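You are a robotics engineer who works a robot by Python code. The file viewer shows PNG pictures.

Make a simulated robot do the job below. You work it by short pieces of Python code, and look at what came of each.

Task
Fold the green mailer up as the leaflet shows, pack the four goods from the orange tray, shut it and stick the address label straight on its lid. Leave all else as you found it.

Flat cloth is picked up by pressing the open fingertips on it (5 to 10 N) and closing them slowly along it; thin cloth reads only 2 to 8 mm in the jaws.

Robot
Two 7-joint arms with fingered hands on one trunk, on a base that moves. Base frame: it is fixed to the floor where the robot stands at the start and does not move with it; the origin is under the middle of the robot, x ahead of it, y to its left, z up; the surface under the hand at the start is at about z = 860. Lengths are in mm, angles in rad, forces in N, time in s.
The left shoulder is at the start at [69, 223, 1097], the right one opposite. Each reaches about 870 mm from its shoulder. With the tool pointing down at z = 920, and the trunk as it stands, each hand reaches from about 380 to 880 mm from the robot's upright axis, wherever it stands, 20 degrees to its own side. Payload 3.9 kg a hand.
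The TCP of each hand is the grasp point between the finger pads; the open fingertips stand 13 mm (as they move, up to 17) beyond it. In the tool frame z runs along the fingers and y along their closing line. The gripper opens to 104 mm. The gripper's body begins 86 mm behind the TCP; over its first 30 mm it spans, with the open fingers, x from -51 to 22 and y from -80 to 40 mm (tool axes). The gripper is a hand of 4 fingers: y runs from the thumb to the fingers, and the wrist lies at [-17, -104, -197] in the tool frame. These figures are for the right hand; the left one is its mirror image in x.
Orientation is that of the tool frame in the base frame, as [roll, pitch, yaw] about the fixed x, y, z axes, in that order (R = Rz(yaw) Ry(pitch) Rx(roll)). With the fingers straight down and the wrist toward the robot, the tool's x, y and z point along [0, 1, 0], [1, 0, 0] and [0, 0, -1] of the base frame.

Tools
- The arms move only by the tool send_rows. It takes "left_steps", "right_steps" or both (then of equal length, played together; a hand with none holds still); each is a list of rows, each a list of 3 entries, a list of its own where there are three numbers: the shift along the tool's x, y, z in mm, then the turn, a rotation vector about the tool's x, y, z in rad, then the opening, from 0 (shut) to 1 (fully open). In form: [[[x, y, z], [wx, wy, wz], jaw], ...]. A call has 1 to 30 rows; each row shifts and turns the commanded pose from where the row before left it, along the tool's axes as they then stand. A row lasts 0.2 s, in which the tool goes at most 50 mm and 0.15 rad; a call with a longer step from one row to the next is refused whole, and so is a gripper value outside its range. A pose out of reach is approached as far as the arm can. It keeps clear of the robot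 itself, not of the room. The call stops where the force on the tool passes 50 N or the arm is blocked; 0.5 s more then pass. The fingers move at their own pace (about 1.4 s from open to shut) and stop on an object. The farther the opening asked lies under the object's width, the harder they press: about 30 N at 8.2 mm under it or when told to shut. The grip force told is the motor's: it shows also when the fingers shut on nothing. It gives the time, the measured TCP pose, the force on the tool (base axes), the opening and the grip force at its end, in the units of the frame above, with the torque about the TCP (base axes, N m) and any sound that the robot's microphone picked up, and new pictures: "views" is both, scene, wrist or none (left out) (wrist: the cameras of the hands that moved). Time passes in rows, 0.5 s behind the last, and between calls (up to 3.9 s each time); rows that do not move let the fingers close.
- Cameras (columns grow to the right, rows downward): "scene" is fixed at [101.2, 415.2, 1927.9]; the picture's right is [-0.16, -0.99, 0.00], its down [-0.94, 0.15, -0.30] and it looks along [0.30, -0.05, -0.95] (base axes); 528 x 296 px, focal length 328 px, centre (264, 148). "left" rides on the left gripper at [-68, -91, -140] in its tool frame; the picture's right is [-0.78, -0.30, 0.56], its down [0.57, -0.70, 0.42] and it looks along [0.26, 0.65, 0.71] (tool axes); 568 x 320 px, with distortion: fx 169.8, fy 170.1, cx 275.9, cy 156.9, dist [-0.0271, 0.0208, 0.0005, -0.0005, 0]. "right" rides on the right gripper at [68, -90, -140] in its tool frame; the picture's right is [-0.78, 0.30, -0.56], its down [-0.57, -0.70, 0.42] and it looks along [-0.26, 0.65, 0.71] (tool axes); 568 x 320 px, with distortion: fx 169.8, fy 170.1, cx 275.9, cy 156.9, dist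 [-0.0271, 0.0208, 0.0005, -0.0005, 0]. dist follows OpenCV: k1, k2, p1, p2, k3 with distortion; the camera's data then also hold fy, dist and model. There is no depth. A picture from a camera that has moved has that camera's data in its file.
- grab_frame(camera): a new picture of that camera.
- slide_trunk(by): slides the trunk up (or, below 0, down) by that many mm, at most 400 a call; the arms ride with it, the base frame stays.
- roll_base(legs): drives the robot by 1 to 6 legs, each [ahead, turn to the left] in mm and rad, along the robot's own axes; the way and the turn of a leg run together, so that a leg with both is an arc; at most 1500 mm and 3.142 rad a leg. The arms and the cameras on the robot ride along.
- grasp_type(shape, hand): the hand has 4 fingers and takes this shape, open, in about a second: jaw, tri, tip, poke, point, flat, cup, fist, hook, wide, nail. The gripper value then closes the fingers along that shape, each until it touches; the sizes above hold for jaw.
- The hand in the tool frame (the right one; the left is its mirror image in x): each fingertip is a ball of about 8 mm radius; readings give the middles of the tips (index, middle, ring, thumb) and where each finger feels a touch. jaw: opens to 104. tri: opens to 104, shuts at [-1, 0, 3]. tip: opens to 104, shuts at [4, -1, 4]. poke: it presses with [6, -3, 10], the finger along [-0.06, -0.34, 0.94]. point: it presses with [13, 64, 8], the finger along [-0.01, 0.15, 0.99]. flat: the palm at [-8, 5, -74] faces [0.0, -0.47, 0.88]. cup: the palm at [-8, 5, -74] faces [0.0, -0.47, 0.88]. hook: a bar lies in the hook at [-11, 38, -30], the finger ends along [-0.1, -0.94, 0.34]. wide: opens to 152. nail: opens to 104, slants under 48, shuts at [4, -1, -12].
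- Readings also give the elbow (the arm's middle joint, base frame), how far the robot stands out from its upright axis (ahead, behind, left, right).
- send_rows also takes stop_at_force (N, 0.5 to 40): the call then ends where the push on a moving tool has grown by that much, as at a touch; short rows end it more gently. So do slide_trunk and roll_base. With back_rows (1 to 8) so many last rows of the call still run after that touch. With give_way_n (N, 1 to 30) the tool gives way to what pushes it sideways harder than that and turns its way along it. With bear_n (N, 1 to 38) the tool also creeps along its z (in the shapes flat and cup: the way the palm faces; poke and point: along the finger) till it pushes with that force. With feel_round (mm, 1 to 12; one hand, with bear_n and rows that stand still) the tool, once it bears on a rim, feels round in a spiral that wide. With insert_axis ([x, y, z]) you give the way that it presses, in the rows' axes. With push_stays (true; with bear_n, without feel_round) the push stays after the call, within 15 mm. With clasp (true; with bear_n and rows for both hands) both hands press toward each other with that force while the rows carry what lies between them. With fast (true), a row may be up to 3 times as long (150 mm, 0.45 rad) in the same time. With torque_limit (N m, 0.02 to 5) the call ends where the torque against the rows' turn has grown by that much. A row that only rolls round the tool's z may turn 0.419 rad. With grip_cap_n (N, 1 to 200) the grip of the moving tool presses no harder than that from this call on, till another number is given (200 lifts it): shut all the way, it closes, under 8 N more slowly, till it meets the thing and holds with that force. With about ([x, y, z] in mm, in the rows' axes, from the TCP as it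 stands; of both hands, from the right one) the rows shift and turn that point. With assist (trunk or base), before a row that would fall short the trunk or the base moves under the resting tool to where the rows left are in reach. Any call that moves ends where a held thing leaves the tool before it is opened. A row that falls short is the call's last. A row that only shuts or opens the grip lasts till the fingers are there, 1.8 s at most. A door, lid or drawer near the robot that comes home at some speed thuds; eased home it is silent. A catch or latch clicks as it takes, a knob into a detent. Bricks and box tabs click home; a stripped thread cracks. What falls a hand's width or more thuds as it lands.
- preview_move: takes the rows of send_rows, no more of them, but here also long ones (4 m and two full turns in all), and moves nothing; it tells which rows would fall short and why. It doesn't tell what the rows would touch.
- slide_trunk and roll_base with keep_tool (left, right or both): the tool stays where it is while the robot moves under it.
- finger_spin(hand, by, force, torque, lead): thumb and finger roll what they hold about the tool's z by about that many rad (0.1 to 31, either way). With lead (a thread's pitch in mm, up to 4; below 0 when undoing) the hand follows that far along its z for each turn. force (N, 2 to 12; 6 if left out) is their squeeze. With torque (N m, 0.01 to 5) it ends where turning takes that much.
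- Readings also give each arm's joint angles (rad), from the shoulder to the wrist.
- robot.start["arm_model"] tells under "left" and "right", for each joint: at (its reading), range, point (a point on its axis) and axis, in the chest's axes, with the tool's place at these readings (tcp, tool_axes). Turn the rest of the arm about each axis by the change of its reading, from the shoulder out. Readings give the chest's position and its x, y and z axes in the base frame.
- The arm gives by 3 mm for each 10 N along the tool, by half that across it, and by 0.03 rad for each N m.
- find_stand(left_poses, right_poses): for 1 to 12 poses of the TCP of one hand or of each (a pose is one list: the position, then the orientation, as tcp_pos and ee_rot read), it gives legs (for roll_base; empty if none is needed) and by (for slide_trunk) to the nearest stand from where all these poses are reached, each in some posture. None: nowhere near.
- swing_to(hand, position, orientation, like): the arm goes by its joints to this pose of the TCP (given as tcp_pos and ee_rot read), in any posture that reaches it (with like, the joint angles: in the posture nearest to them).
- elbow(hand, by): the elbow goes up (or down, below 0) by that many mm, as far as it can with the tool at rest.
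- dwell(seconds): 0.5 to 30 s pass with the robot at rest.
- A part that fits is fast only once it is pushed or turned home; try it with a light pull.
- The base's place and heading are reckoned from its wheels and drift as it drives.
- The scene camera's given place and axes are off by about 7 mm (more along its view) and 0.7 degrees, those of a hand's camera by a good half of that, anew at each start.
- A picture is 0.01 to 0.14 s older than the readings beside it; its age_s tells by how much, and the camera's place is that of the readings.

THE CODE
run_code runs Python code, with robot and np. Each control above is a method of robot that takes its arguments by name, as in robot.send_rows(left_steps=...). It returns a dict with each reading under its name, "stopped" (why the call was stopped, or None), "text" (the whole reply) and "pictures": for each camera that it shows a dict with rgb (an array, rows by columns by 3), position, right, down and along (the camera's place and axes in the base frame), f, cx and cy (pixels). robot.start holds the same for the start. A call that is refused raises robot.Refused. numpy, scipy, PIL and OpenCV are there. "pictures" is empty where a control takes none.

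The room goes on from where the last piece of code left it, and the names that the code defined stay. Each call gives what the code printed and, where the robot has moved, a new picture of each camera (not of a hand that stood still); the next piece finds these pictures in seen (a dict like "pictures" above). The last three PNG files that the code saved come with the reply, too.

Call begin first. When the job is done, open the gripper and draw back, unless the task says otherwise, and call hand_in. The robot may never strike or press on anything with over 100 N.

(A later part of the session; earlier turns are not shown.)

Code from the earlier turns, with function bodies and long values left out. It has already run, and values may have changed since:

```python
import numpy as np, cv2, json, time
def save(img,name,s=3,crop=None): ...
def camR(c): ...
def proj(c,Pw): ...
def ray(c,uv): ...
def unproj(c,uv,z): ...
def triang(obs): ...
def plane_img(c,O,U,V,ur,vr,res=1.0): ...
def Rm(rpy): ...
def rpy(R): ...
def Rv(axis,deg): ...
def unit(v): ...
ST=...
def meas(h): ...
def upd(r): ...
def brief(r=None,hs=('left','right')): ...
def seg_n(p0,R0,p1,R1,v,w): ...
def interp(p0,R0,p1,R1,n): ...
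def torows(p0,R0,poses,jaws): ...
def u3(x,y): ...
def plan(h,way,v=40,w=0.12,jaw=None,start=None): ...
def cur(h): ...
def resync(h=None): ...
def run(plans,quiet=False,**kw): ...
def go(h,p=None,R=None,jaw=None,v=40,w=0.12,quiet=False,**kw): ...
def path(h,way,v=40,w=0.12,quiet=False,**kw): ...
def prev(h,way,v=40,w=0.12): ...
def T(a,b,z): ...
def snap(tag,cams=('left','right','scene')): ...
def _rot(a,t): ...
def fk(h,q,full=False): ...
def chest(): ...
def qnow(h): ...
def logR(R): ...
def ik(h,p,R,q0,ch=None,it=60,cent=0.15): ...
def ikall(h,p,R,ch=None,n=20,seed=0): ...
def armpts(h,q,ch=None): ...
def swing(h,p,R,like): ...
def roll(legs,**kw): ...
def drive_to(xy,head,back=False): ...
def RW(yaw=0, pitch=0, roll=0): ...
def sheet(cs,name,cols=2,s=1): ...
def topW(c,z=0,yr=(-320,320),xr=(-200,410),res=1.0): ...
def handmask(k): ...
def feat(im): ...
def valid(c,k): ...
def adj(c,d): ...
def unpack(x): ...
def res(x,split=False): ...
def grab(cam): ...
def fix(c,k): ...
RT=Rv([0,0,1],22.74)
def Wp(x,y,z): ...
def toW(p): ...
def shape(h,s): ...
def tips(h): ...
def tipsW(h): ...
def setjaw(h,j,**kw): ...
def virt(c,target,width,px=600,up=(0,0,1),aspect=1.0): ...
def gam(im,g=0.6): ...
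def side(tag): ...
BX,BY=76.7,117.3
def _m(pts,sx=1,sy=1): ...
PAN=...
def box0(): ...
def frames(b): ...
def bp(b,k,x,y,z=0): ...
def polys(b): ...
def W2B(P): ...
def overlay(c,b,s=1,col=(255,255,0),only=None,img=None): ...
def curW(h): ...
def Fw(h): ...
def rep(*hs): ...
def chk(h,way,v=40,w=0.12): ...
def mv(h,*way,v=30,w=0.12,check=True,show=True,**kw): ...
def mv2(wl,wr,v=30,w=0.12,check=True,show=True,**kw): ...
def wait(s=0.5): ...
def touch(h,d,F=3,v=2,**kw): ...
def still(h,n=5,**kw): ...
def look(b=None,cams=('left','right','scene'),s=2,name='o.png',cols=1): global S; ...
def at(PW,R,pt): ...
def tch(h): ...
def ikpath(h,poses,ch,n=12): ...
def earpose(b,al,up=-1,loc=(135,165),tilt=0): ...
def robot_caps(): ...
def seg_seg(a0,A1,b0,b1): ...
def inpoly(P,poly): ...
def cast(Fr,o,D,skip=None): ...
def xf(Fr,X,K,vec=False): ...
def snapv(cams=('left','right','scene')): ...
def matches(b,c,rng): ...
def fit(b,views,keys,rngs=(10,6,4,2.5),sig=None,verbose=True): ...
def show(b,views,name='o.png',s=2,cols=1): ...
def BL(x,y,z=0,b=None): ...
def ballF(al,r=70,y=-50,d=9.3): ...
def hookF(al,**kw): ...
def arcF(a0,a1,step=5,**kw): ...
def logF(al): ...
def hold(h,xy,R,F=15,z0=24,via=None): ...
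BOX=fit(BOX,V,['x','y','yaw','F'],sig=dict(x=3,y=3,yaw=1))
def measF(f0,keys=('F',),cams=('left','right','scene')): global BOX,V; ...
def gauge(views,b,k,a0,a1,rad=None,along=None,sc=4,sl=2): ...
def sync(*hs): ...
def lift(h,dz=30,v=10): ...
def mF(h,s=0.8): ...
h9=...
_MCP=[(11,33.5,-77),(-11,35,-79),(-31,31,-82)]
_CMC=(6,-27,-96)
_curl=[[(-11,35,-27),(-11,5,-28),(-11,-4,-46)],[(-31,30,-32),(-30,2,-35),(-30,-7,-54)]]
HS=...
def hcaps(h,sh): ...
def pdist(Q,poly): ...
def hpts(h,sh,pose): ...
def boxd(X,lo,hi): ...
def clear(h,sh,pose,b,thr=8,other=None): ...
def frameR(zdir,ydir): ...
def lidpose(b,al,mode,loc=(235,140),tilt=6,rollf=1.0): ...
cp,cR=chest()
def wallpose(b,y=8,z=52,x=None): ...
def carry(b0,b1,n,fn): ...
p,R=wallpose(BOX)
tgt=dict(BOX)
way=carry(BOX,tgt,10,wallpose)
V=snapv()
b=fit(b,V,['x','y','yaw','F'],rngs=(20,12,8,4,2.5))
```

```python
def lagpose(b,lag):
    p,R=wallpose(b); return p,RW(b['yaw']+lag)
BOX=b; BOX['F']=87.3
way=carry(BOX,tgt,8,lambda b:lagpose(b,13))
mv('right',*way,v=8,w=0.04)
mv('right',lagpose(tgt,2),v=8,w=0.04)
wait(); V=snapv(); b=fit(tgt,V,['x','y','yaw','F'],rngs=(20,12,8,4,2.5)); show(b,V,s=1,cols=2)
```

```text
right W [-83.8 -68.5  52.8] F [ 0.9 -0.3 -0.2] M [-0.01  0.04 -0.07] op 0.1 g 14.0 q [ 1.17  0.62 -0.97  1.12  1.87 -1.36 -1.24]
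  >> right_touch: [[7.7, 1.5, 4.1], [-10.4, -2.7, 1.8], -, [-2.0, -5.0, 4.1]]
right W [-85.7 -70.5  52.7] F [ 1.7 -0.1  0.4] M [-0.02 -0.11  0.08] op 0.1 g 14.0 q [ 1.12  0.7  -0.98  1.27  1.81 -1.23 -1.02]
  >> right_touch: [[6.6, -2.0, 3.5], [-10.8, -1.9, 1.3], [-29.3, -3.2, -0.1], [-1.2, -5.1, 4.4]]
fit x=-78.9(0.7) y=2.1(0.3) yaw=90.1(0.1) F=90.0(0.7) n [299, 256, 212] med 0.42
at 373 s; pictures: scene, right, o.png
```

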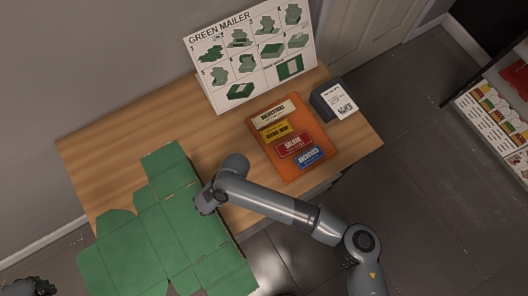

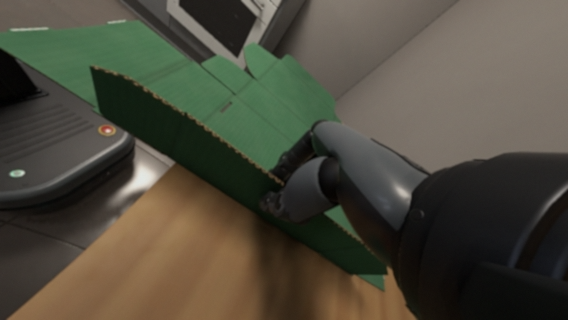

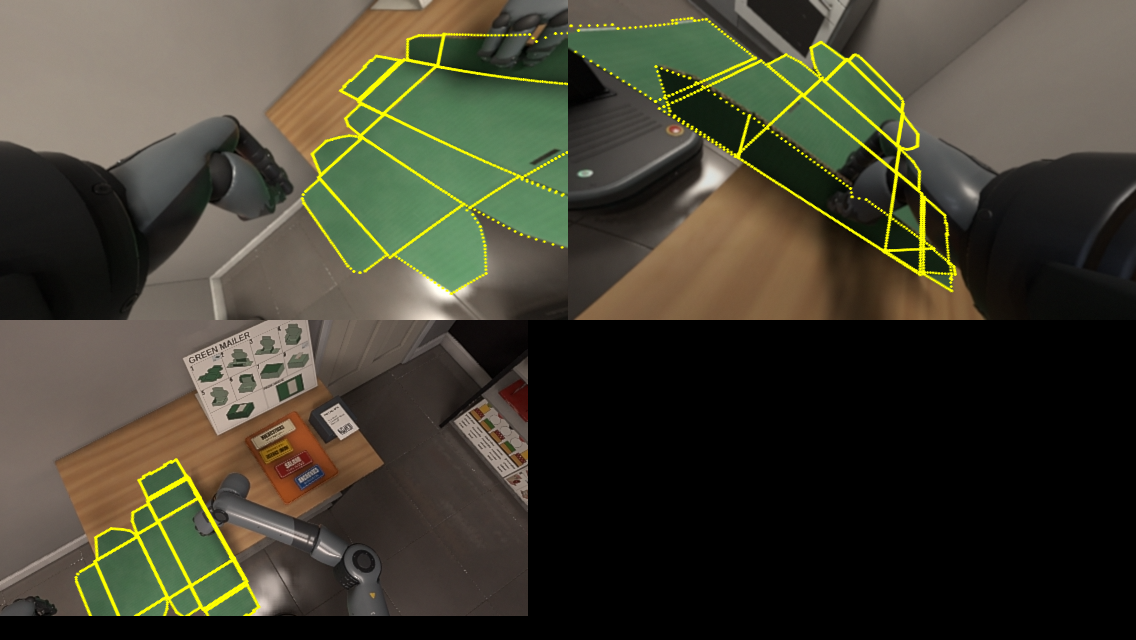

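```python
BOX=b; BOX['F']=87.3
setjaw('right',0.6); lift('right',60,15)
setjaw('right',0,grip_cap_n=30)
Rr=RW(80)
print(clear('right','jaw0',(BL(-15,0,14),Rr),BOX))
hold('right',(-15,0),Rr,via=[(BL(-15,0,115),Rr)])
V=snapv(); BOX=fit(BOX,V,['x','y','yaw']); 
shape('left','point'); print(tips('left'))
HR=('right','jaw0',curW('right'))
for a in (-3,20,45,70,90,110,120):
    bb=dict(BOX); bb['B']=max(a,0); bb['dL']=0
    print(a,clear('left','point',lidpose(BOX,a,'point',loc=(248,145),tilt=4,rollf=0.6),bb,other=HR),clear(*HR,bb))
p0,R0=lidpose(BOX,-4,'point',loc=(248,145),tilt=4,rollf=0.6); print(p0)
wayL=[((-200,300,200),RW(0,30)),((-285,260,60),RW(0,70)),(p0+[-55,0,0],R0),(p0,R0)]+[lidpose(BOX,a,'point',loc=(248,145),tilt=4,rollf=0.6) for a in range(10,121,10)]
chk('left',[(Wp(*a),b) for a,b in wayL],v=60,w=0.3)
q=qnow('left')
for p,R in wayL:
    q,e,ea,mg=ik('left',Wp(*p),R,q); print(p.round() if hasattr(p,'round') else p,q.round(2),round(e),toW(armpts('left',q))[[3,5]].round().tolist())
```

```text
{'base': (-0.5, 'idx3'), 'table': (2.7, 'idx3')}
right W [-76.1 -11.9  14.5] F [ 0.4  0.5 14.9] M [ 0.07  0.17 -0.02] op 0.0 g 30.5 q [ 1.12  0.6  -1.09  1.27  1.68 -1.   -0.74]
fit x=-79.9(0.7) y=0.8(0.2) yaw=90.0(0.1) n [253, 207, 232] med 0.45
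[[-13.2  63.9   0.5]
 [ 11.4  -8.3 -53.4]
 [ 29.5 -10.5 -57.6]
 [-20.2  31.6 -26.1]]
-3 {} {'base': (-0.2, 'idx3'), 'table': (3.0, 'idx3')}
20 {'dL': (0.7, 'idx3')} {'base': (-0.2, 'idx3'), 'table': (3.0, 'idx3')}
45 {'dL': (0.7, 'idx3')} {'base': (-0.2, 'idx3'), 'table': (3.0, 'idx3')}
70 {'dL': (0.7, 'idx3')} {'base': (-0.2, 'idx3'), 'table': (3.0, 'idx3')}
90 {'dL': (0.7, 'idx3')} {'base': (-0.2, 'idx3'), 'table': (3.0, 'idx3')}
110 {'dL': (0.7, 'idx3')} {'base': (-0.2, 'idx3'), 'lid': (4.7, 'palm0'), 'table': (3.0, 'idx3')}
120 {'dL': (0.7, 'idx3')} {'base': (-0.2, 'idx3'), 'B': (5.3, 'mid1'), 'lid': (-13.7, 'palm0'), 'table': (3.0, 'idx3')}
[-221.502  257.726  -86.118]
(-200, 300, 200) [-0.62  1.56  0.25  2.51  0.09 -0.81  1.5 ] 0 [[-656.0, 537.0, 346.0], [-389.0, 317.0, 318.0]]
(-285, 260, 60) [-0.3   1.21 -0.81  2.02 -1.69 -1.27  2.45] 0 [[-666.0, 511.0, 221.0], [-505.0, 277.0, 29.0]]
[-277.  258.  -86.] [ 0.06  0.61 -1.07  0.92 -1.97 -1.83  2.91] 0 [[-594.0, 389.0, 90.0], [-465.0, 270.0, -205.0]]
[-222.  258.  -86.] [ 0.19  0.55 -1.1   0.78 -1.9  -1.79  2.97] 0 [[-557.0, 371.0, 88.0], [-410.0, 270.0, -205.0]]
[-222.  267.  -42.] [ 0.17  0.77 -1.12  1.08 -1.93 -1.71  2.76] 0 [[-564.0, 425.0, 120.0], [-410.0, 296.0, -158.0]]
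[-222.  268.  -10.] [ 0.17  0.91 -1.13  1.26 -1.94 -1.64  2.62] 0 [[-566.0, 454.0, 147.0], [-410.0, 309.0, -122.0]]
[-222.  263.   20.] [ 0.18  1.03 -1.14  1.42 -1.94 -1.58  2.49] 0 [[-565.0, 476.0, 174.0], [-410.0, 315.0, -86.0]]
[-222.  253.   50.] [ 0.2   1.13 -1.15  1.57 -1.93 -1.51  2.36] 0 [[-563.0, 492.0, 200.0], [-410.0, 316.0, -51.0]]
[-222.  239.   76.] [ 0.24  1.22 -1.17  1.7  -1.92 -1.43  2.24] 0 [[-560.0, 504.0, 224.0], [-410.0, 312.0, -17.0]]
[-221.  220.  100.] [ 0.27  1.29 -1.18  1.81 -1.9  -1.34  2.11] 0 [[-556.0, 511.0, 244.0], [-410.0, 303.0, 14.0]]
[-221.  198.  119.] [ 0.31  1.34 -1.19  1.91 -1.87 -1.25  1.98] 0 [[-552.0, 515.0, 259.0], [-410.0, 290.0, 43.0]]
[-221.  174.  134.] [ 0.36  1.36 -1.19  2.   -1.83 -1.14  1.84] 0 [[-546.0, 516.0, 267.0], [-410.0, 272.0, 68.0]]
[-221.  147.  145.] [ 0.39  1.35 -1.19  2.06 -1.79 -1.04  1.7 ] 0 [[-540.0, 514.0, 268.0], [-410.0, 252.0, 89.0]]
[-221.  120.  150.] [ 0.41  1.32 -1.18  2.1  -1.73 -0.93  1.53] 0 [[-533.0, 510.0, 261.0], [-410.0, 230.0, 106.0]]
[-221.   92.  151.] [ 0.42  1.26 -1.17  2.13 -1.66 -0.82  1.34] 0 [[-526.0, 502.0, 247.0], [-410.0, 207.0, 118.0]]
[-221.   66.  147.] [ 0.41  1.17 -1.15  2.13 -1.57 -0.72  1.13] 0 [[-521.0, 491.0, 226.0], [-410.0, 183.0, 126.0]]
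at 388 s; pictures: scene, right
```

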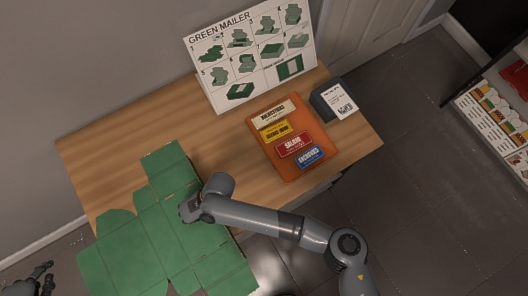

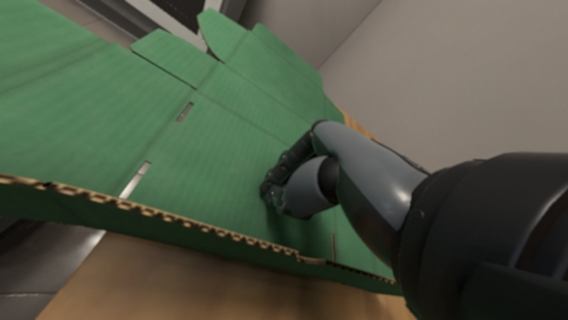

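```python
def pathclear(h,sh,way,b,other=None,thr=6):
    p,R=curW(h); worst={}
    for w_ in way:
        p1=np.array(w_[0],float); R1=w_[1]
        for pp,RR in interp(p,R,p1,R1,seg_n(p,R,p1,R1,8,0.06)):
            for k,v in clear(h,sh,(pp,RR),b,thr,other).items():
                if k not in worst or v[0]<worst[k][0]: worst[k]=v+(pp.round().tolist(),)
        p,R=p1,R1
    return worst
lift('right',10)
Rr=RW(80,12); bb=dict(BOX); bb['B']=118
print(clear('right','jaw0',(BL(-20,0,14),Rr),bb))
hold('right',(-20,0),Rr)
HR=('right','jaw0',curW('right'))
way=[((-210,300,200),RW(0,30)),((-295,260,60),RW(0,70)),(p0+[-65,0,0],R0),(p0,R0)]
print(pathclear('left','point',way,BOX,HR))
mv('left',*way[:3],v=25,w=0.1); sync('left')
mv('left',way[3],v=6,stop_at_force=4); print(tipsW('left')[0])
V=snapv(); BOX=fit(BOX,V,['x','y','yaw']); show(BOX,V,s=1,cols=2)
```

```text
!! right off by 9.5 mm 0.012 rad [-0.8 -0.8 -9.4]
{'base': (0.7, 'th3'), 'F': (5.5, 'th1'), 'table': (3.9, 'th3')}
right W [-80.4 -19.2  14.3] F [-0.3 -4.9 15.2] M [-0.11  0.04  0.02] op 0.0 g 30.6 q [ 0.98  0.65 -0.94  1.31  1.79 -0.94 -0.93]
{}
Traceback (most recent call last):
  File "code59", line 18, in <module>
    mv('left',*way[:3],v=25,w=0.1); sync('left')
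    ~~^^^^^^^^^^^^^^^^^^^^^^^^^^^^
RuntimeError: left hand would fall short: row 11, 12, 13, 14, 15, 16, 17, 18, 19 (row 11: joint 1, 2 at its end (1 is at the shoulder); short by 18.0 mm and 0.07 rad; another posture of the arm reaches the last pose; with assist the robot looks for a place from which the rows are in reach)
at 393 s; pictures: scene, right
```

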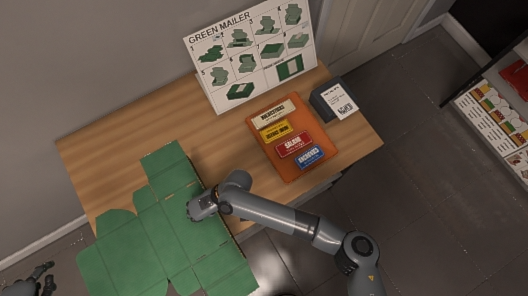

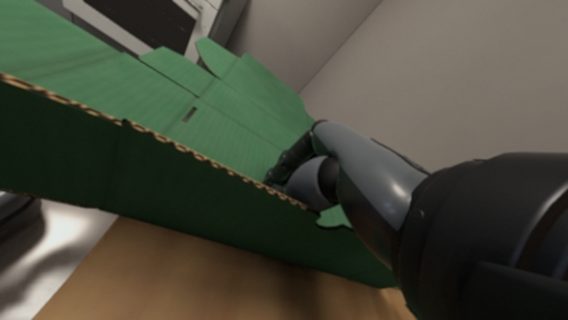

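```python
print(qnow('left'),curW('left')[0])
ch=chest()
stage=((-255,300,150),RW(0,85))
sol=ikall('left',Wp(*stage[0]),stage[1],n=25)
wayL=[stage,((-295,265,20),R0),(p0+[-65,0,0],R0),(p0,R0)]+[lidpose(BOX,a,'point',loc=(248,145),tilt=4,rollf=0.6) for a in range(10,121,10)]
for q0,mg in sol:
    q=q0; m=9; E=0
    for p,R in wayL:
        q,e,ea,g=ik('left',Wp(*p),R,q,it=25); m=min(m,g); E=max(E,e)
    print(q0.round(2),round(mg,2),'path',round(m,2),round(E),toW(armpts('left',q0))[3].round())
```

```text
[ 0.658  1.333 -0.276  1.951  1.253 -1.391  0.517] [-100.  330.  260.]
[-0.31  1.31 -0.61  2.03 -1.72 -1.36  2.58] 0.43 path 0.02 0 [-657.  523.  252.]
[ 0.23  1.52 -1.28  2.05 -1.52 -1.65  2.56] 0.36 path 0.03 0 [-579.  530.  303.]
[-0.67 -0.   -0.11  2.19 -0.09  0.58  0.1 ] 0.32 path 0.29 0 [-796.  237.   95.]
[-0.69  0.38 -0.21  2.31  0.61  0.62 -0.45] 0.2 path 0.21 0 [-805.  342.  120.]
[-0.64  0.84 -0.3   2.37  1.13  0.91 -0.79] 0.14 path 0.14 0 [-765.  452.  176.]
[-0.65 -0.28  0.32  2.34  2.37 -0.68 -2.16] 0.12 path 0.0 0 [-778.  171.   96.]
[-0.68  0.33  0.15  2.15 -2.84 -0.62 -3.  ] 0.0 path 0.0 79 [-801.  338.  116.]
at 393 s; pictures: none, as the robot has not moved
```

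```python
st0=((-190,320,190),RW(0,80))
q,e,ea,mg=ik('left',Wp(*st0[0]),st0[1],[-0.4,0.2,-0.1,2.1,0,0.3,0]); print(q,e,mg)
swing('left',Wp(*st0[0]),st0[1],q); wait(); resync('left'); rep()
way=[((-280,290,110),RW(0,88)),((-292,265,0),R0),(p0+[-65,0,0],R0),(p0,R0)]
print(pathclear('left','point',way,BOX,HR))
chk('left',[(Wp(*a),b) for a,b in way],v=25,w=0.1)
chk('left',[(Wp(*a),b) for a,b in way+wayL[4:]],v=40,w=0.15)
```

```text
[-0.446  0.056 -0.012  2.221 -0.037  0.248  0.124] 6.239805582672388e-07 0.2921970127331974
Traceback (most recent call last):
  File "code61", line 4, in <module>
    swing('left',Wp(*st0[0]),st0[1],q); wait(); resync('left'); rep()
    ~~~~~^^^^^^^^^^^^^^^^^^^^^^^^^^^^^
  File "code12", line 3, in swing
    r=upd(robot.swing_to(hand=h,position=[float(x) for x in p],orientation=[float(x) for x in rpy(R)],like=[float(x) for x in like]))
          ~~~~~~~~~~~~~~^^^^^^^^^^^^^^^^^^^^^^^^^^^^^^^^^^^^^^^^^^^^^^^^^^^^^^^^^^^^^^^^^^^^^^^^^^^^^^^^^^^^^^^^^^^^^^^^^^^^^^^^^^^^
Refused: it found no way there; nothing moved
at 393 s; pictures: scene
```

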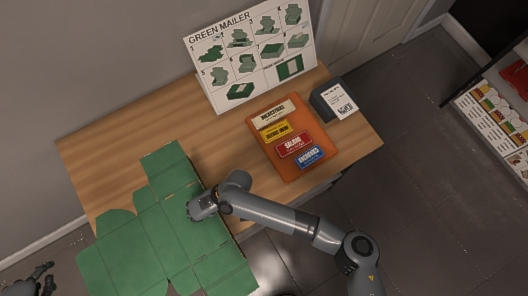

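```python
def jpath(h,q1,n=16,q0=None):
    q0=qnow(h) if q0 is None else np.array(q0); cp,cR=chest(); out=[]
    for f in np.linspace(0,1,n+1)[1:]:
        p,R=fk(h,q0+(np.array(q1)-q0)*f); out.append((toW(cR@p+cp),cR@R))
    return out
def tryway(h,way,v=30,w=0.12):
    try: chk(h,[(Wp(*x[0]),x[1]) for x in way],v,w); return 'ok'
    except RuntimeError as e: return str(e)[:170]
for st in (((-190,320,190),RW(0,80)),((-130,340,220),RW(0,75)),((-200,380,160),RW(-10,80))):
  for like in ([-0.4,0.2,-0.1,2.1,0,0.3,0],[-0.2,0.7,-0.2,2.1,0.9,0.5,-0.7]):
    q,e,ea,mg=ik('left',Wp(*st[0]),st[1],like,cent=0)
    jp=jpath('left',q,8)
    print(q.round(2),round(e),np.min([p[2] for p,R in jp]).round(),tryway('left',jp),'|',tryway('left',jp+way,40,.15))
```

```text
[-0.45  0.08 -0.02  2.24  0.05  0.24  0.05] 0 170.0 ok | ok
[-0.5   0.38 -0.01  2.39  1.12  0.27 -0.82] 0 161.0 ok | left hand would fall short: row 24, 25, 26, 27, 28, 29, 30 (row 24: joint 1, 2 at its end (1 is at the shoulder); short by 33.0 mm and 0.122 rad; another posture of the a
[-0.22  0.14  0.08  2.18  0.07 -0.03  0.1 ] 0 216.0 ok | ok
[-0.16 -0.1   0.26  2.32  0.96 -0.34 -0.87] 0 220.0 ok | ok
[-0.5   0.45  0.08  2.06  0.22  0.49  0.29] 0 160.0 ok | ok
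[-0.58  0.9  -0.02  2.17  1.02  0.66 -0.28] 0 148.0 ok | ok
at 393 s; pictures: scene
```

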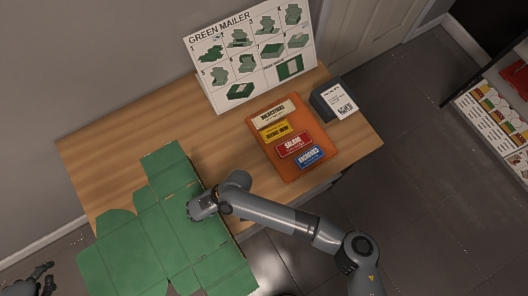

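```python
st=((-200,380,160),RW(-10,80))
q,e,ea,mg=ik('left',Wp(*st[0]),st[1],[-0.4,0.2,-0.1,2.1,0,0.3,0],cent=0)
jp=jpath('left',q,8); print(pathclear('left','point',jp,BOX,HR,thr=30))
mv('left',*jp,v=25,w=0.1); sync('left'); rep()
print(tryway('left',way,25,.1),tryway('left',way+wayL[4:],40,.15))
print(pathclear('left','point',way,BOX,HR))
```

```text
{}
left W [-200.4  379.   162.2] F [ 0.9  0.1 -0.2] M [-0.02 -0.04 -0.02] op 0.2 g 0.1 q [-0.52  0.53  0.06  2.1   0.4   0.48  0.15]
left W [-200.6  379.2  162. ] F [-0.1  0.7 -0.1] M [-0.   -0.01  0.01] op 0.2 g 0.1 q [-0.52  0.53  0.06  2.1   0.4   0.48  0.15]
right W [-80.4 -18.8  14.2] F [-1.5 -4.5 13.1] M [-0.06  0.    0.01] op 0.0 g 30.3 q [ 0.98  0.65 -0.94  1.31  1.79 -0.94 -0.93]
ok ok
{}
at 399 s; pictures: scene, left
```

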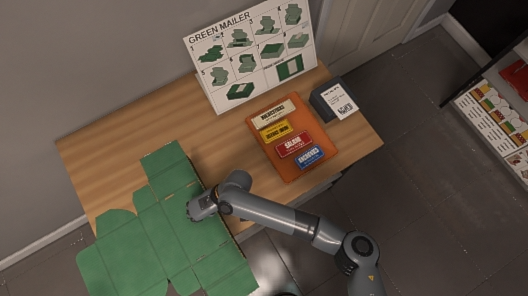

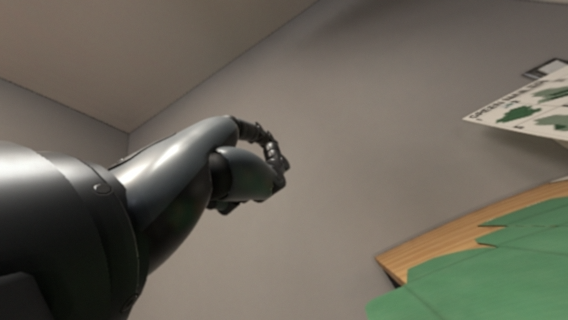

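```python
mv('left',*way[:2],v=20,w=0.08,show=False)
mv('left',way[2],v=8,stop_at_force=4); sync('left'); print(tipsW('left')[0])
if not ST['last']['stopped']:
    mv('left',way[3],v=6,stop_at_force=4); print(tipsW('left')[0])
V=snapv(); show(BOX,V[:2],s=1,cols=2)
print(tryway('left',wayL[4:],15,.1))
```

```text
left W [-290.2  260.9  -84.7] F [ 0.8 -0.5  0.3] M [-0.01 -0.03  0.01] op 0.2 g 0.1 q [-0.07  0.57 -0.83  0.97 -2.19 -1.75  2.95]
[-294.953  250.015  -23.234]
left W [-220.2  258.8  -86.8] F [1.3 0.7 0.2] M [ 0.02  0.01 -0.01] op 0.2 g 0.1 q [ 0.09  0.49 -0.81  0.8  -2.16 -1.69  3.01]
[-224.966  248.304  -23.845]
ok
at 414 s; pictures: scene, left, o.png
```

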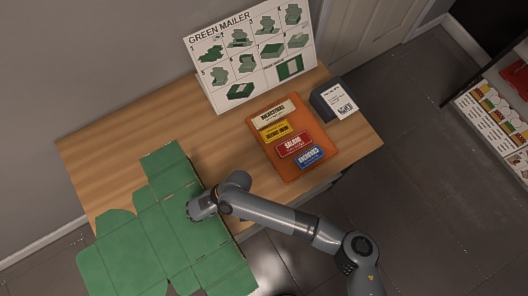

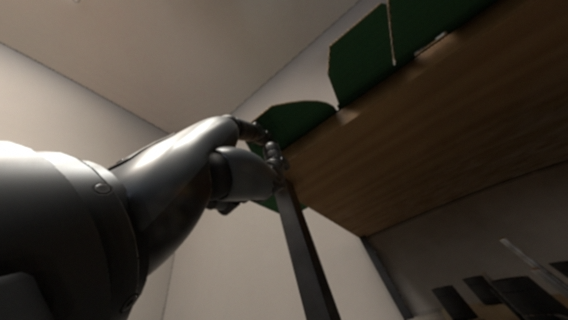

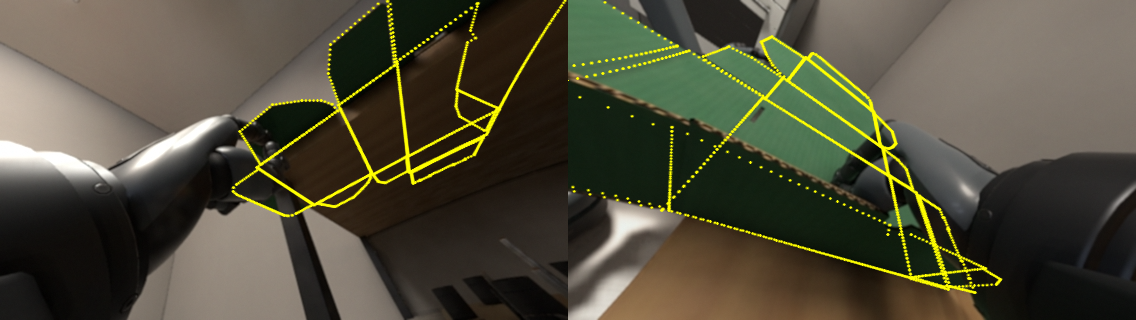

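```python
LP=lambda a: lidpose(BOX,a,'point',loc=(248,145),tilt=4,rollf=0.6)
def arcB(a0,a1,step=6):
    n=max(1,int(np.ceil(abs(a1-a0)/step))); return mv('left',*[LP(a) for a in np.linspace(a0,a1,n+1)[1:]],v=10,show=False)
pa=-4
for a in (15,35,60):
    r=arcB(pa,a); pa=a; print(a,mF('left').round(1),Fw('right').round(1),tch('left'))
    if r['stopped']: break
V=snapv(); b=dict(BOX); b.update(B=52,lid=8,dL=8); b=fit(b,V,['x','y','yaw','B','lid','dL','dR','T'],sig=dict(x=3,y=3,yaw=2,dR=3,T=3)); show(b,V,s=1,cols=2)
```

```text
15 [ 0.7 -0.3 -0.5] [-0.6 -2.7 14.1] [[-17.3, 68.5, 5.3], None, None, None]
35 [-0.6 -0.1 -2.4] [-0.3 -2.8 15.3] [[-17.9, 69.2, 5.9], None, None, None]
60 [0.7 1.6 0.7] [-0.2 -4.1 14.2] [[-18.3, 67.7, 6.9], None, None, None]
fit x=-80.2(0.8) y=1.4(0.3) yaw=89.9(0.2) B=53.1(1.0) lid=8.8(1.6) dL=4.3(2.0) dR=-0.5(1.3) T=0.4(2.0) n [117, 214, 366] med 0.27
at 423 s; pictures: scene, left, o.png
```

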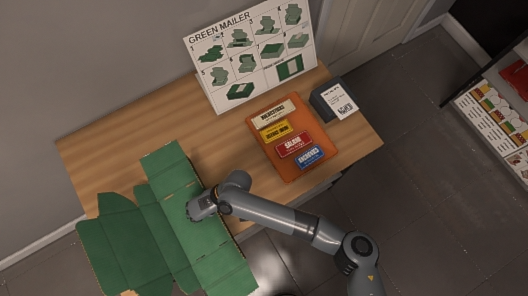

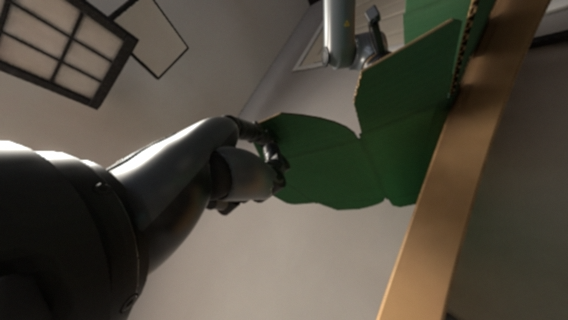

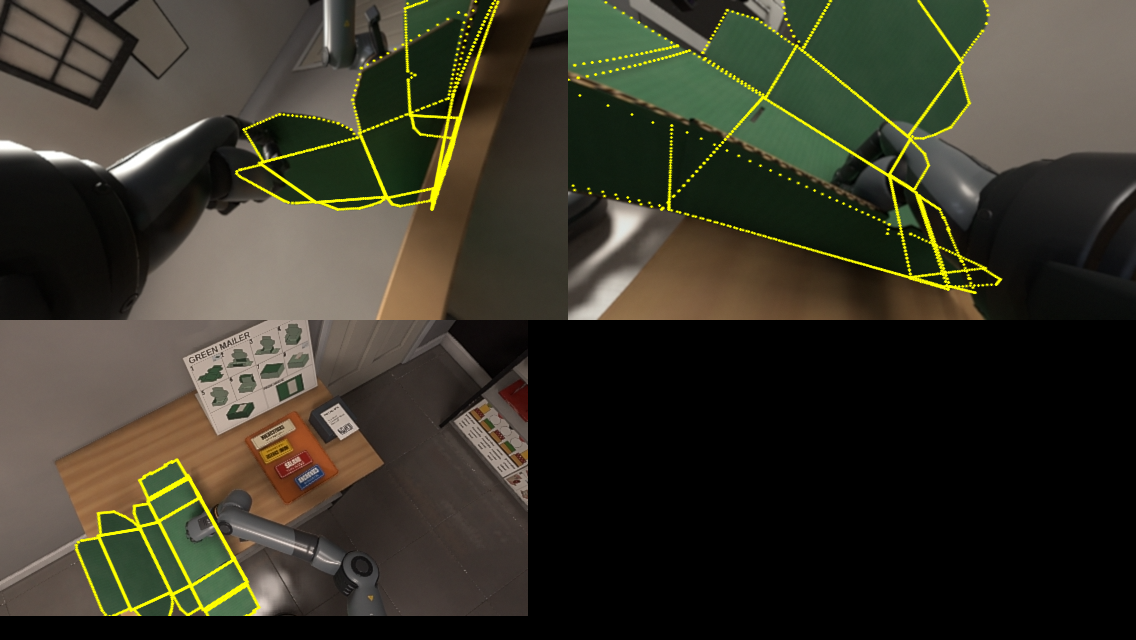

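```python
KB=['x','y','yaw','B','lid','dL','dR','T']; SG=dict(x=3,y=3,yaw=2,dR=3,T=3)
r=arcB(pa,113); pa=113; print(mF('left').round(1),Fw('right').round(1),tch('left'),tch('right'))
V=snapv(); b.update(B=106,lid=9,dL=5); b=fit(b,V,KB,sig=SG)
r=arcB(pa,72); pa=72; print(mF('left',1.5).round(1),Fw('right').round(1),tch('left'),tch('right'))
V=snapv(); b.update(B=84,lid=1,dL=0); b=fit(b,V,KB,sig=SG,rngs=(16,10,6,4,2.5)); show(b,V,s=1,cols=2)
```

```text
[-0.1  0.7  0.6] [-0.9 -3.2 14.6] [[-17.7, 71.4, 4.9], None, None, None] None
fit x=-77.7(0.7) y=1.2(0.2) yaw=89.9(0.1) B=106.3(0.7) lid=8.4(1.1) dL=6.4(1.3) dR=-0.5(1.4) T=0.8(3.5) n [298, 182, 328] med 0.39
[-0.5  0.3 -0.5] [-1.1 -2.  15.1] None None
fit x=-79.2(0.9) y=1.5(0.3) yaw=89.9(0.2) B=71.2(1.1) lid=0.4(1.7) dL=0.1(1.8) dR=-0.4(1.4) T=54.7(5.0) n [268, 203, 343] med 0.42
at 433 s; pictures: scene, left, o.png
```

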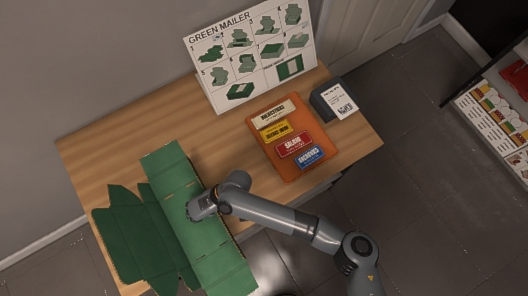

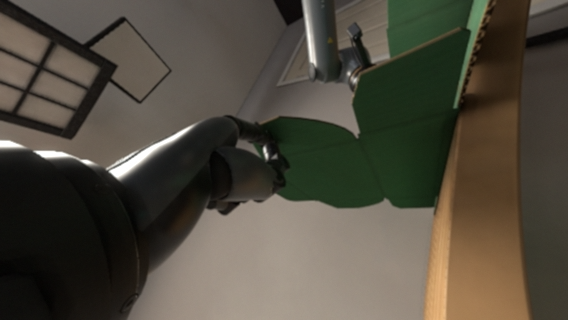

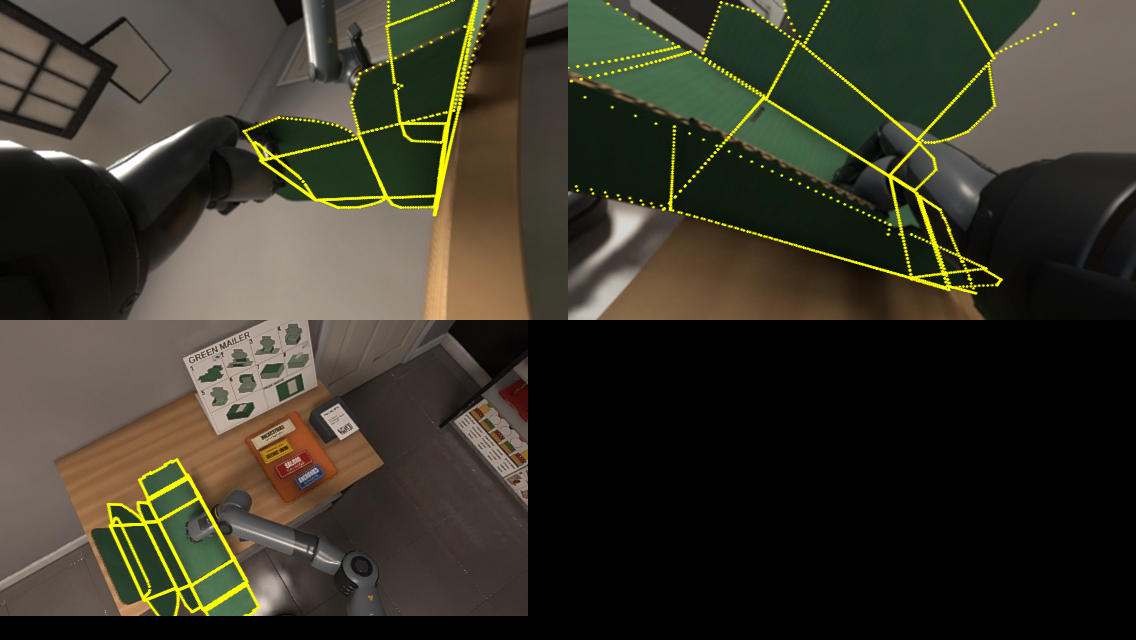

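```python
KB=['x','y','yaw','B','lid','dL']
r=arcB(pa,55); pa=55; print(mF('left',1.5).round(1),tch('left'))
V=snapv(); b.update(B=66,lid=0,dL=0,dR=0,T=0); b=fit(b,V,KB,sig=SG,rngs=(14,10,6,4,2.5))
wait(10); V=snapv(); b=fit(b,V,KB,sig=SG); show(b,V,s=1,cols=2)
```

```text
[-0.4  0.4 -0.4] None
fit x=-79.8(0.8) y=1.6(0.3) yaw=89.9(0.2) B=66.7(1.0) lid=0.9(1.4) dL=-2.2(1.7) n [115, 202, 376] med 0.31
fit x=-79.9(0.8) y=1.6(0.3) yaw=89.9(0.2) B=66.7(1.0) lid=1.0(1.4) dL=-2.3(1.6) n [112, 202, 386] med 0.31
at 446 s; pictures: scene, left, o.png
```

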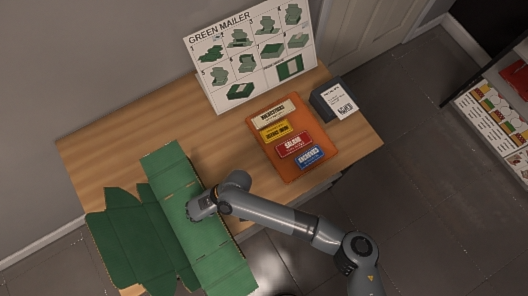

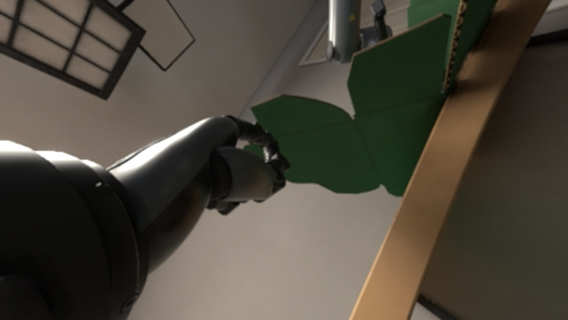

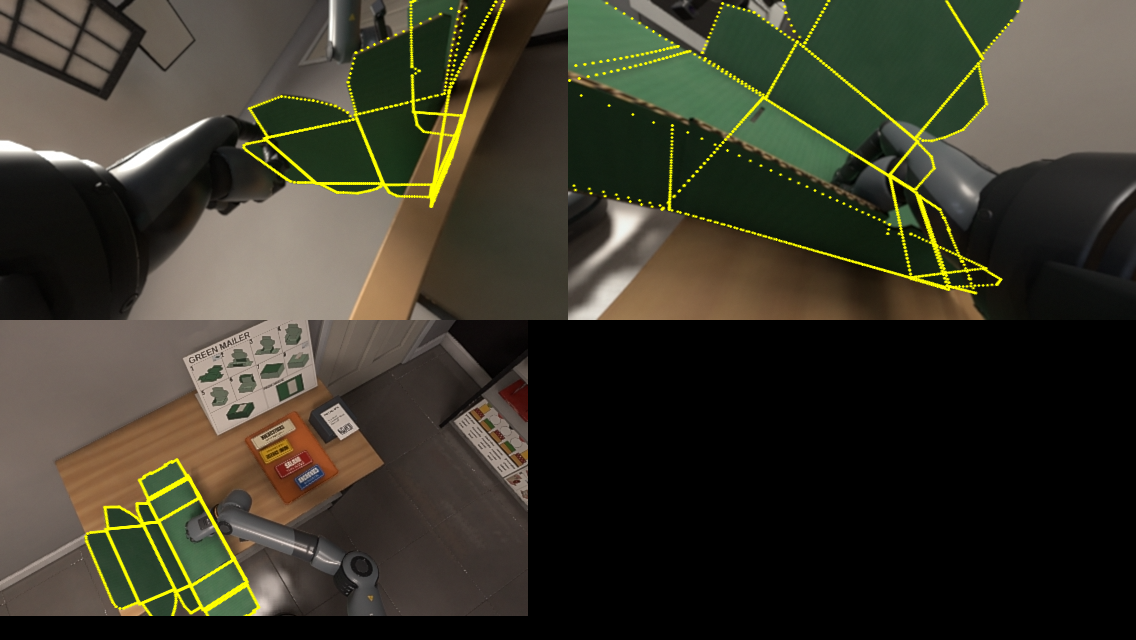

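```python
BOX.update(b); BOX.update(lid=0,dL=0,B=66.7)
states=[]
for B_ in (100,114,128):
    bb=dict(BOX); bb.update(B=B_,lid=9,dL=6,F=90); states.append((frames(bb),hpts('left','point',LP(B_+7))))
def score(sh,pose):
    nm,X,r=hpts('right',sh,pose); X=X[::2]; r=r[::2]; m=99
    for Fr,(n2,X2,r2) in states:
        for k in ('F','B','lid','T','dL','dR','eFL','eFR','eBL','eBR'):
            R,t=Fr[k]; m=min(m,(pdist((X-t)@R,PAN[k][3])-r-1.5).min())
            if m<-5: return m
        m=min(m,(np.linalg.norm(X[:,None]-X2[None,::3],axis=-1)-r[:,None]-r2[None,::3]).min()-10)
    return m
def contact_pose(h,sh,xy,R,z=2.0):
    nm,P_,r=hcaps(h,sh); X=P_@(RT.T@R).T; i=(X[:,2]-r).argmin()
    return (np.r_[xy[:2],z+r[i]]-X[i],R),nm[i]
rg=np.random.default_rng(0); res_=[]; t0=time.time()
while time.time()-t0<40:
    sh=rg.choice(['flat','point','jaw0','poke']); xy=(rg.uniform(-55,20),rg.uniform(-200,100)); yaw=rg.uniform(-10,150); pit=rg.uniform(-40,55); rol=rg.uniform(-45,45)
    pose,nm=contact_pose('right',sh,BL(*xy),RW(yaw,pit,rol))
    if not nm.endswith('3'): continue
    s=score(sh,pose)
    if s>3:
        q,e,ea,mg=ik('right',Wp(*pose[0]),pose[1],qnow('right'),it=25)
        if e<1 and mg>0.2: res_.append((round(float(s),1),str(sh),np.round(xy).tolist(),round(yaw),round(pit),round(rol),str(nm),round(float(mg),2)))
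for r_ in sorted(res_,reverse=True)[:14]: print(r_)
```

```text
(4.4, 'flat', [-8.0, 100.0], 3, 19, -4, 'idx3', 0.49)
at 446 s; pictures: none, as the robot has not moved
```

```python
p,R=curW('left')
way=[(p+[-60,0,0],R),(p+[-60,110,30],R)]
print(pathclear('left','point',way,BOX,HR),tryway('left',way))
mv('left',*way,v=20,show=False); rep('left')
tg=((-150,400,220),RW(-25,0))
q,e,ea,mg=ik('left',Wp(*tg[0]),tg[1],[0.66,1.3,-0.4,1.95,1.2,-1.3,0.5]); print(q,e,mg)
jp=jpath('left',q,10); print([p.round().tolist() for p,R in jp]); print(pathclear('left','point',jp,BOX,HR,thr=40),tryway('left',jp))
w2=[((-230,420,200),RW(-10,50)),tg]; print(pathclear('left','point',w2,BOX,HR,thr=40),tryway('left',w2))
```

```text
{} ok
left W [-281.9  342.5  120.5] F [1.2 0.2 0.6] M [-0.01 -0.03  0.01] op 0.0 g 0.1 q [-0.33  1.5  -0.64  1.84 -2.01 -1.46  2.44]
[ 0.157  1.582  0.049  1.951  1.63  -1.107  0.049] 3.011044885118166e-07 0.562008833545617
[[-217.0, 412.0, 168.0], [-179.0, 485.0, 202.0], [-160.0, 548.0, 219.0], [-153.0, 593.0, 220.0], [-152.0, 615.0, 209.0], [-151.0, 612.0, 193.0], [-148.0, 585.0, 180.0], [-145.0, 537.0, 178.0], [-144.0, 473.0, 190.0], [-150.0, 400.0, 220.0]]
{} ok
{} left hand would fall short: row 6, 7, 8, 10, 11, 12, 13 (row 6: joint 7 at its end (1 is at the shoulder); short by 6.0 mm and 0.035 rad; another posture of the arm reach
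at 448 s; pictures: scene, left
```

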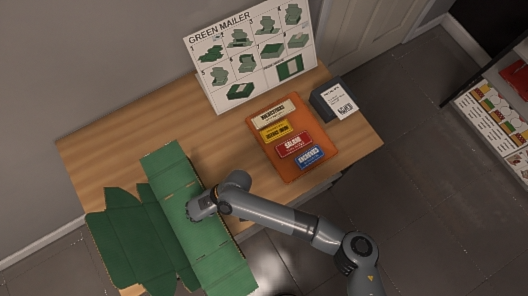

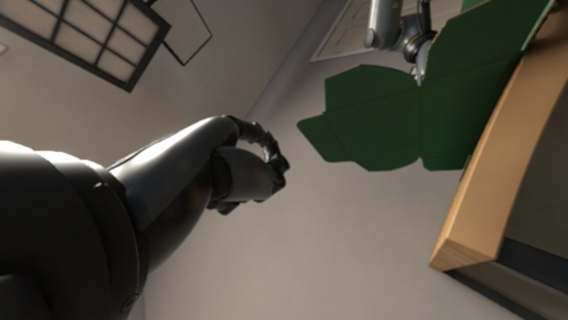

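```python
mv('left',*jp,v=30,w=0.13); sync('left')
lift('right',6); p,R=curW('right')
way=[(p+[0,8,100],R),(p+[0,-80,150],RW(75,0))]; print(pathclear('right','jaw0',way,BOX))
mv('right',*way,v=15); shape('right','jaw'); wait()
V=snapv(); BOX=fit(BOX,V,['x','y','yaw','B','lid','F'],sig=SG); 
sheet([overlay(c,BOX) for c in V]+gauge(V[1:2],BOX,'F',70,110,sc=6),'o.png',2)
```

```text
left W [-148.   404.3  219.3] F [ 0.2  0.6 -0.1] M [-0.   -0.01  0.04] op 0.0 g 0.0 q [ 0.2   1.35  0.12  1.94  1.47 -1.29  0.04]
{}
right W [-77.5 -95.6 158.8] F [0.8 0.  0. ] M [-0.    0.04  0.02] op 0.0 g 29.2 q [ 1.19  0.89 -0.92  1.48  1.78 -1.21 -0.62]
fit x=-78.5(0.7) y=2.4(0.4) yaw=90.1(0.1) B=66.6(1.1) lid=0.7(1.8) F=88.1(0.8) n [231, 319, 391] med 0.35
at 462 s; pictures: scene, right, left, o.png
```

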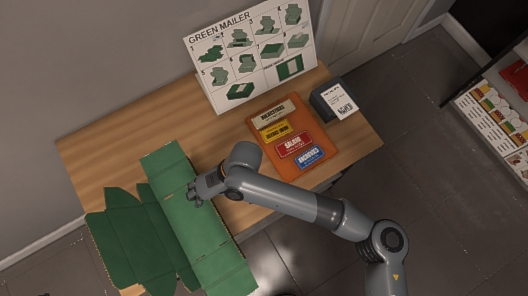

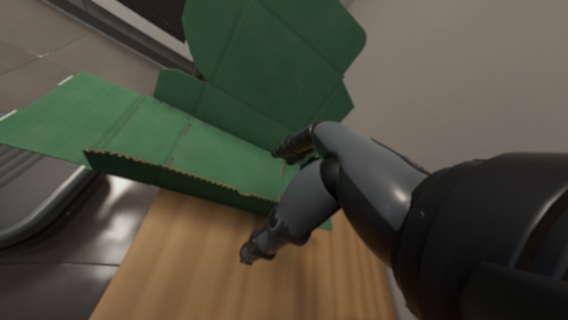

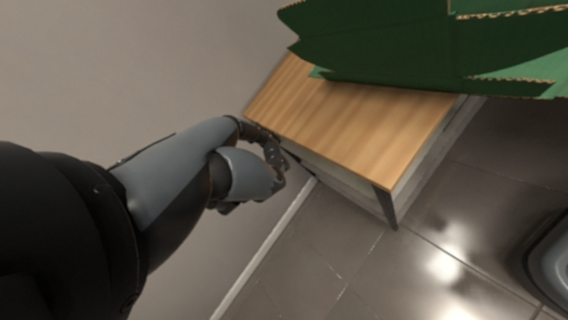

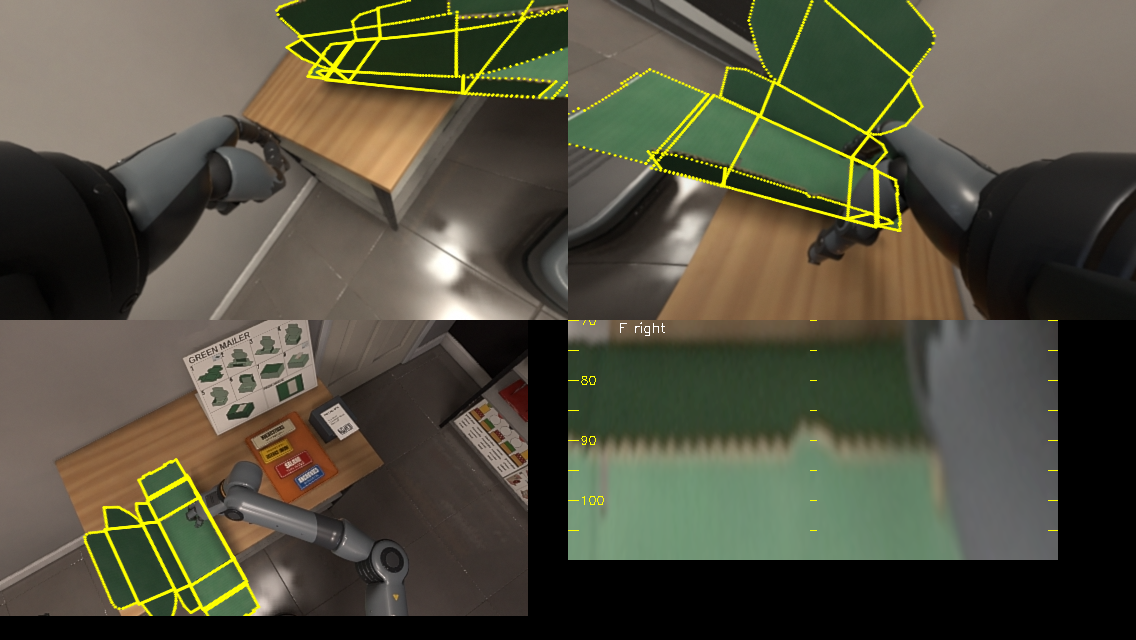

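```python
BOX.update(F=90.5,lid=0)
p,R=wallpose(BOX); tgt=dict(BOX); tgt.update(x=-95,y=15,yaw=0)
mv('right',(p+[0,0,80],R),show=False); sync('right'); mv('right',(p,R),v=12,show=False)
setjaw('right',0,grip_cap_n=18); rep('right')
mv('right',*carry(BOX,tgt,12,lambda b:lagpose(b,-2)),v=8,w=0.04)
wait(); V=snapv(); b=fit(tgt,V,['x','y','yaw','F','B'],rngs=(20,12,8,4,2.5)); show(b,V,s=1,cols=2)
```

```text
right W [-86.2 -73.8  50.7] F [-0.4  0.4  0. ] M [ 0.05 -0.02  0.09] op 0.0 g 18.1 q [ 1.1   0.71 -0.98  1.29  1.8  -1.21 -1.  ]
  >> right_touch: [[6.7, -0.5, 4.1], [-10.4, -1.2, 3.9], [-30.0, -0.8, 0.6], [-0.4, -4.3, 4.2]]
right W [-171.5   23.3   52.7] F [-0.4  0.4  0.1] M [0.02 0.01 0.04] op 0.0 g 18.1 q [ 0.89  0.58 -1.18  1.95  0.39 -1.53  1.41]
  >> right_touch: [[6.6, -0.4, 2.4], [-10.7, -1.9, 4.5], [-29.2, -3.5, -0.2], [0.3, -3.7, 3.8]]
fit x=-100.4(0.4) y=6.4(0.6) yaw=-6.4(0.1) F=98.1(1.3) B=62.2(0.2) n [243, 208, 472] med 0.41
at 483 s; pictures: scene, right, o.png
```

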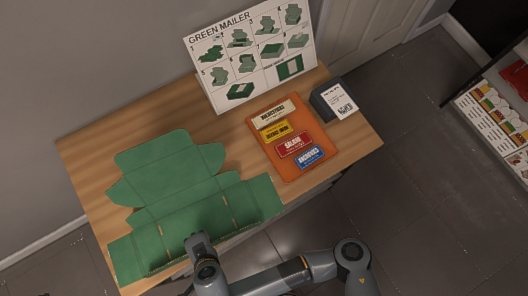

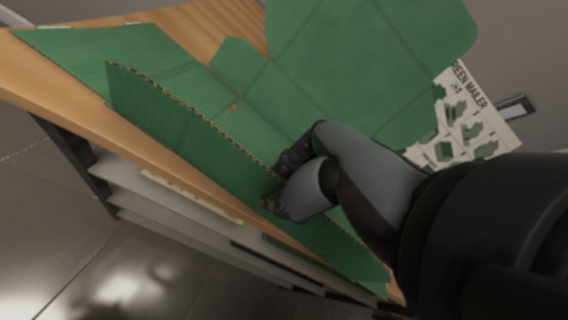

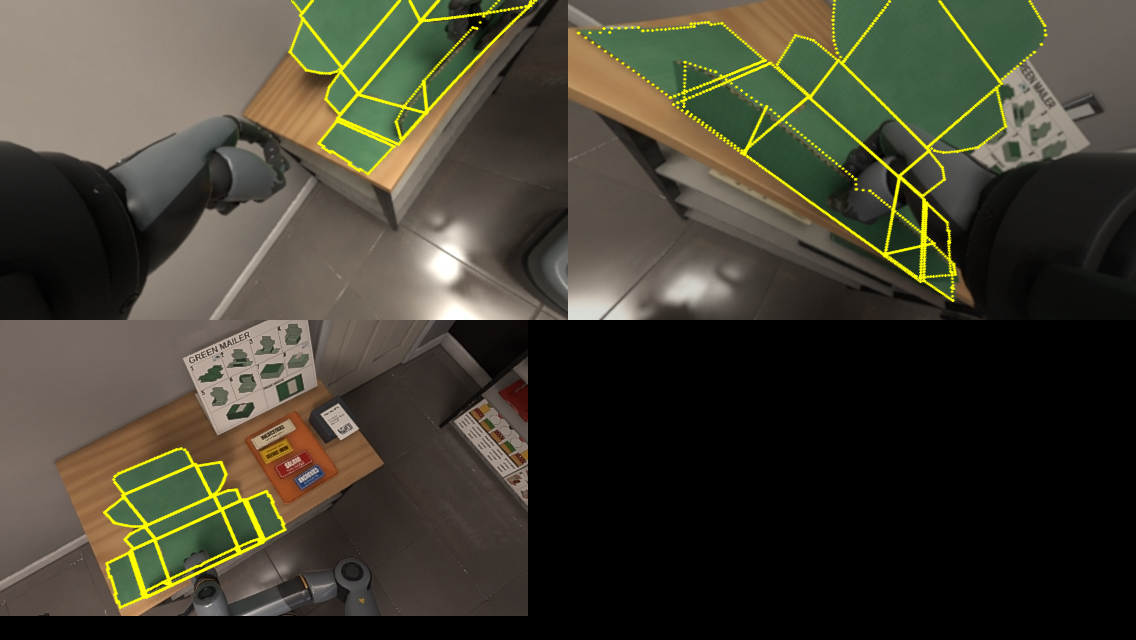

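```python
p,R=curW('right')
mv('right',(p+[0,0,0],RW(9)),v=4,w=0.03,show=False)
mv('right',(p+[-2,0,0],RW(4)),v=4,w=0.03,show=False)
setjaw('right',1.0); lift('right',80,15)
mv2([((-70,250,230),RW(-30))],[((-70,-220,230),RW(30))],show=False); sync()
V=snapv(); b.update(yaw=-1,F=91); BOX=fit(b,V,['x','y','yaw','F','B','lid'],rngs=(14,10,6,4,2.5))
sheet([overlay(c,BOX) for c in V]+gauge(V[:2],BOX,'F',75,105,sc=6),'o.png',2)
```

```text
fit x=-100.7(0.2) y=15.4(0.4) yaw=0.7(0.1) F=97.1(0.5) B=62.9(0.8) lid=-0.4(1.3) n [319, 418, 434] med 0.38
at 493 s; pictures: scene, right, left, o.png
```

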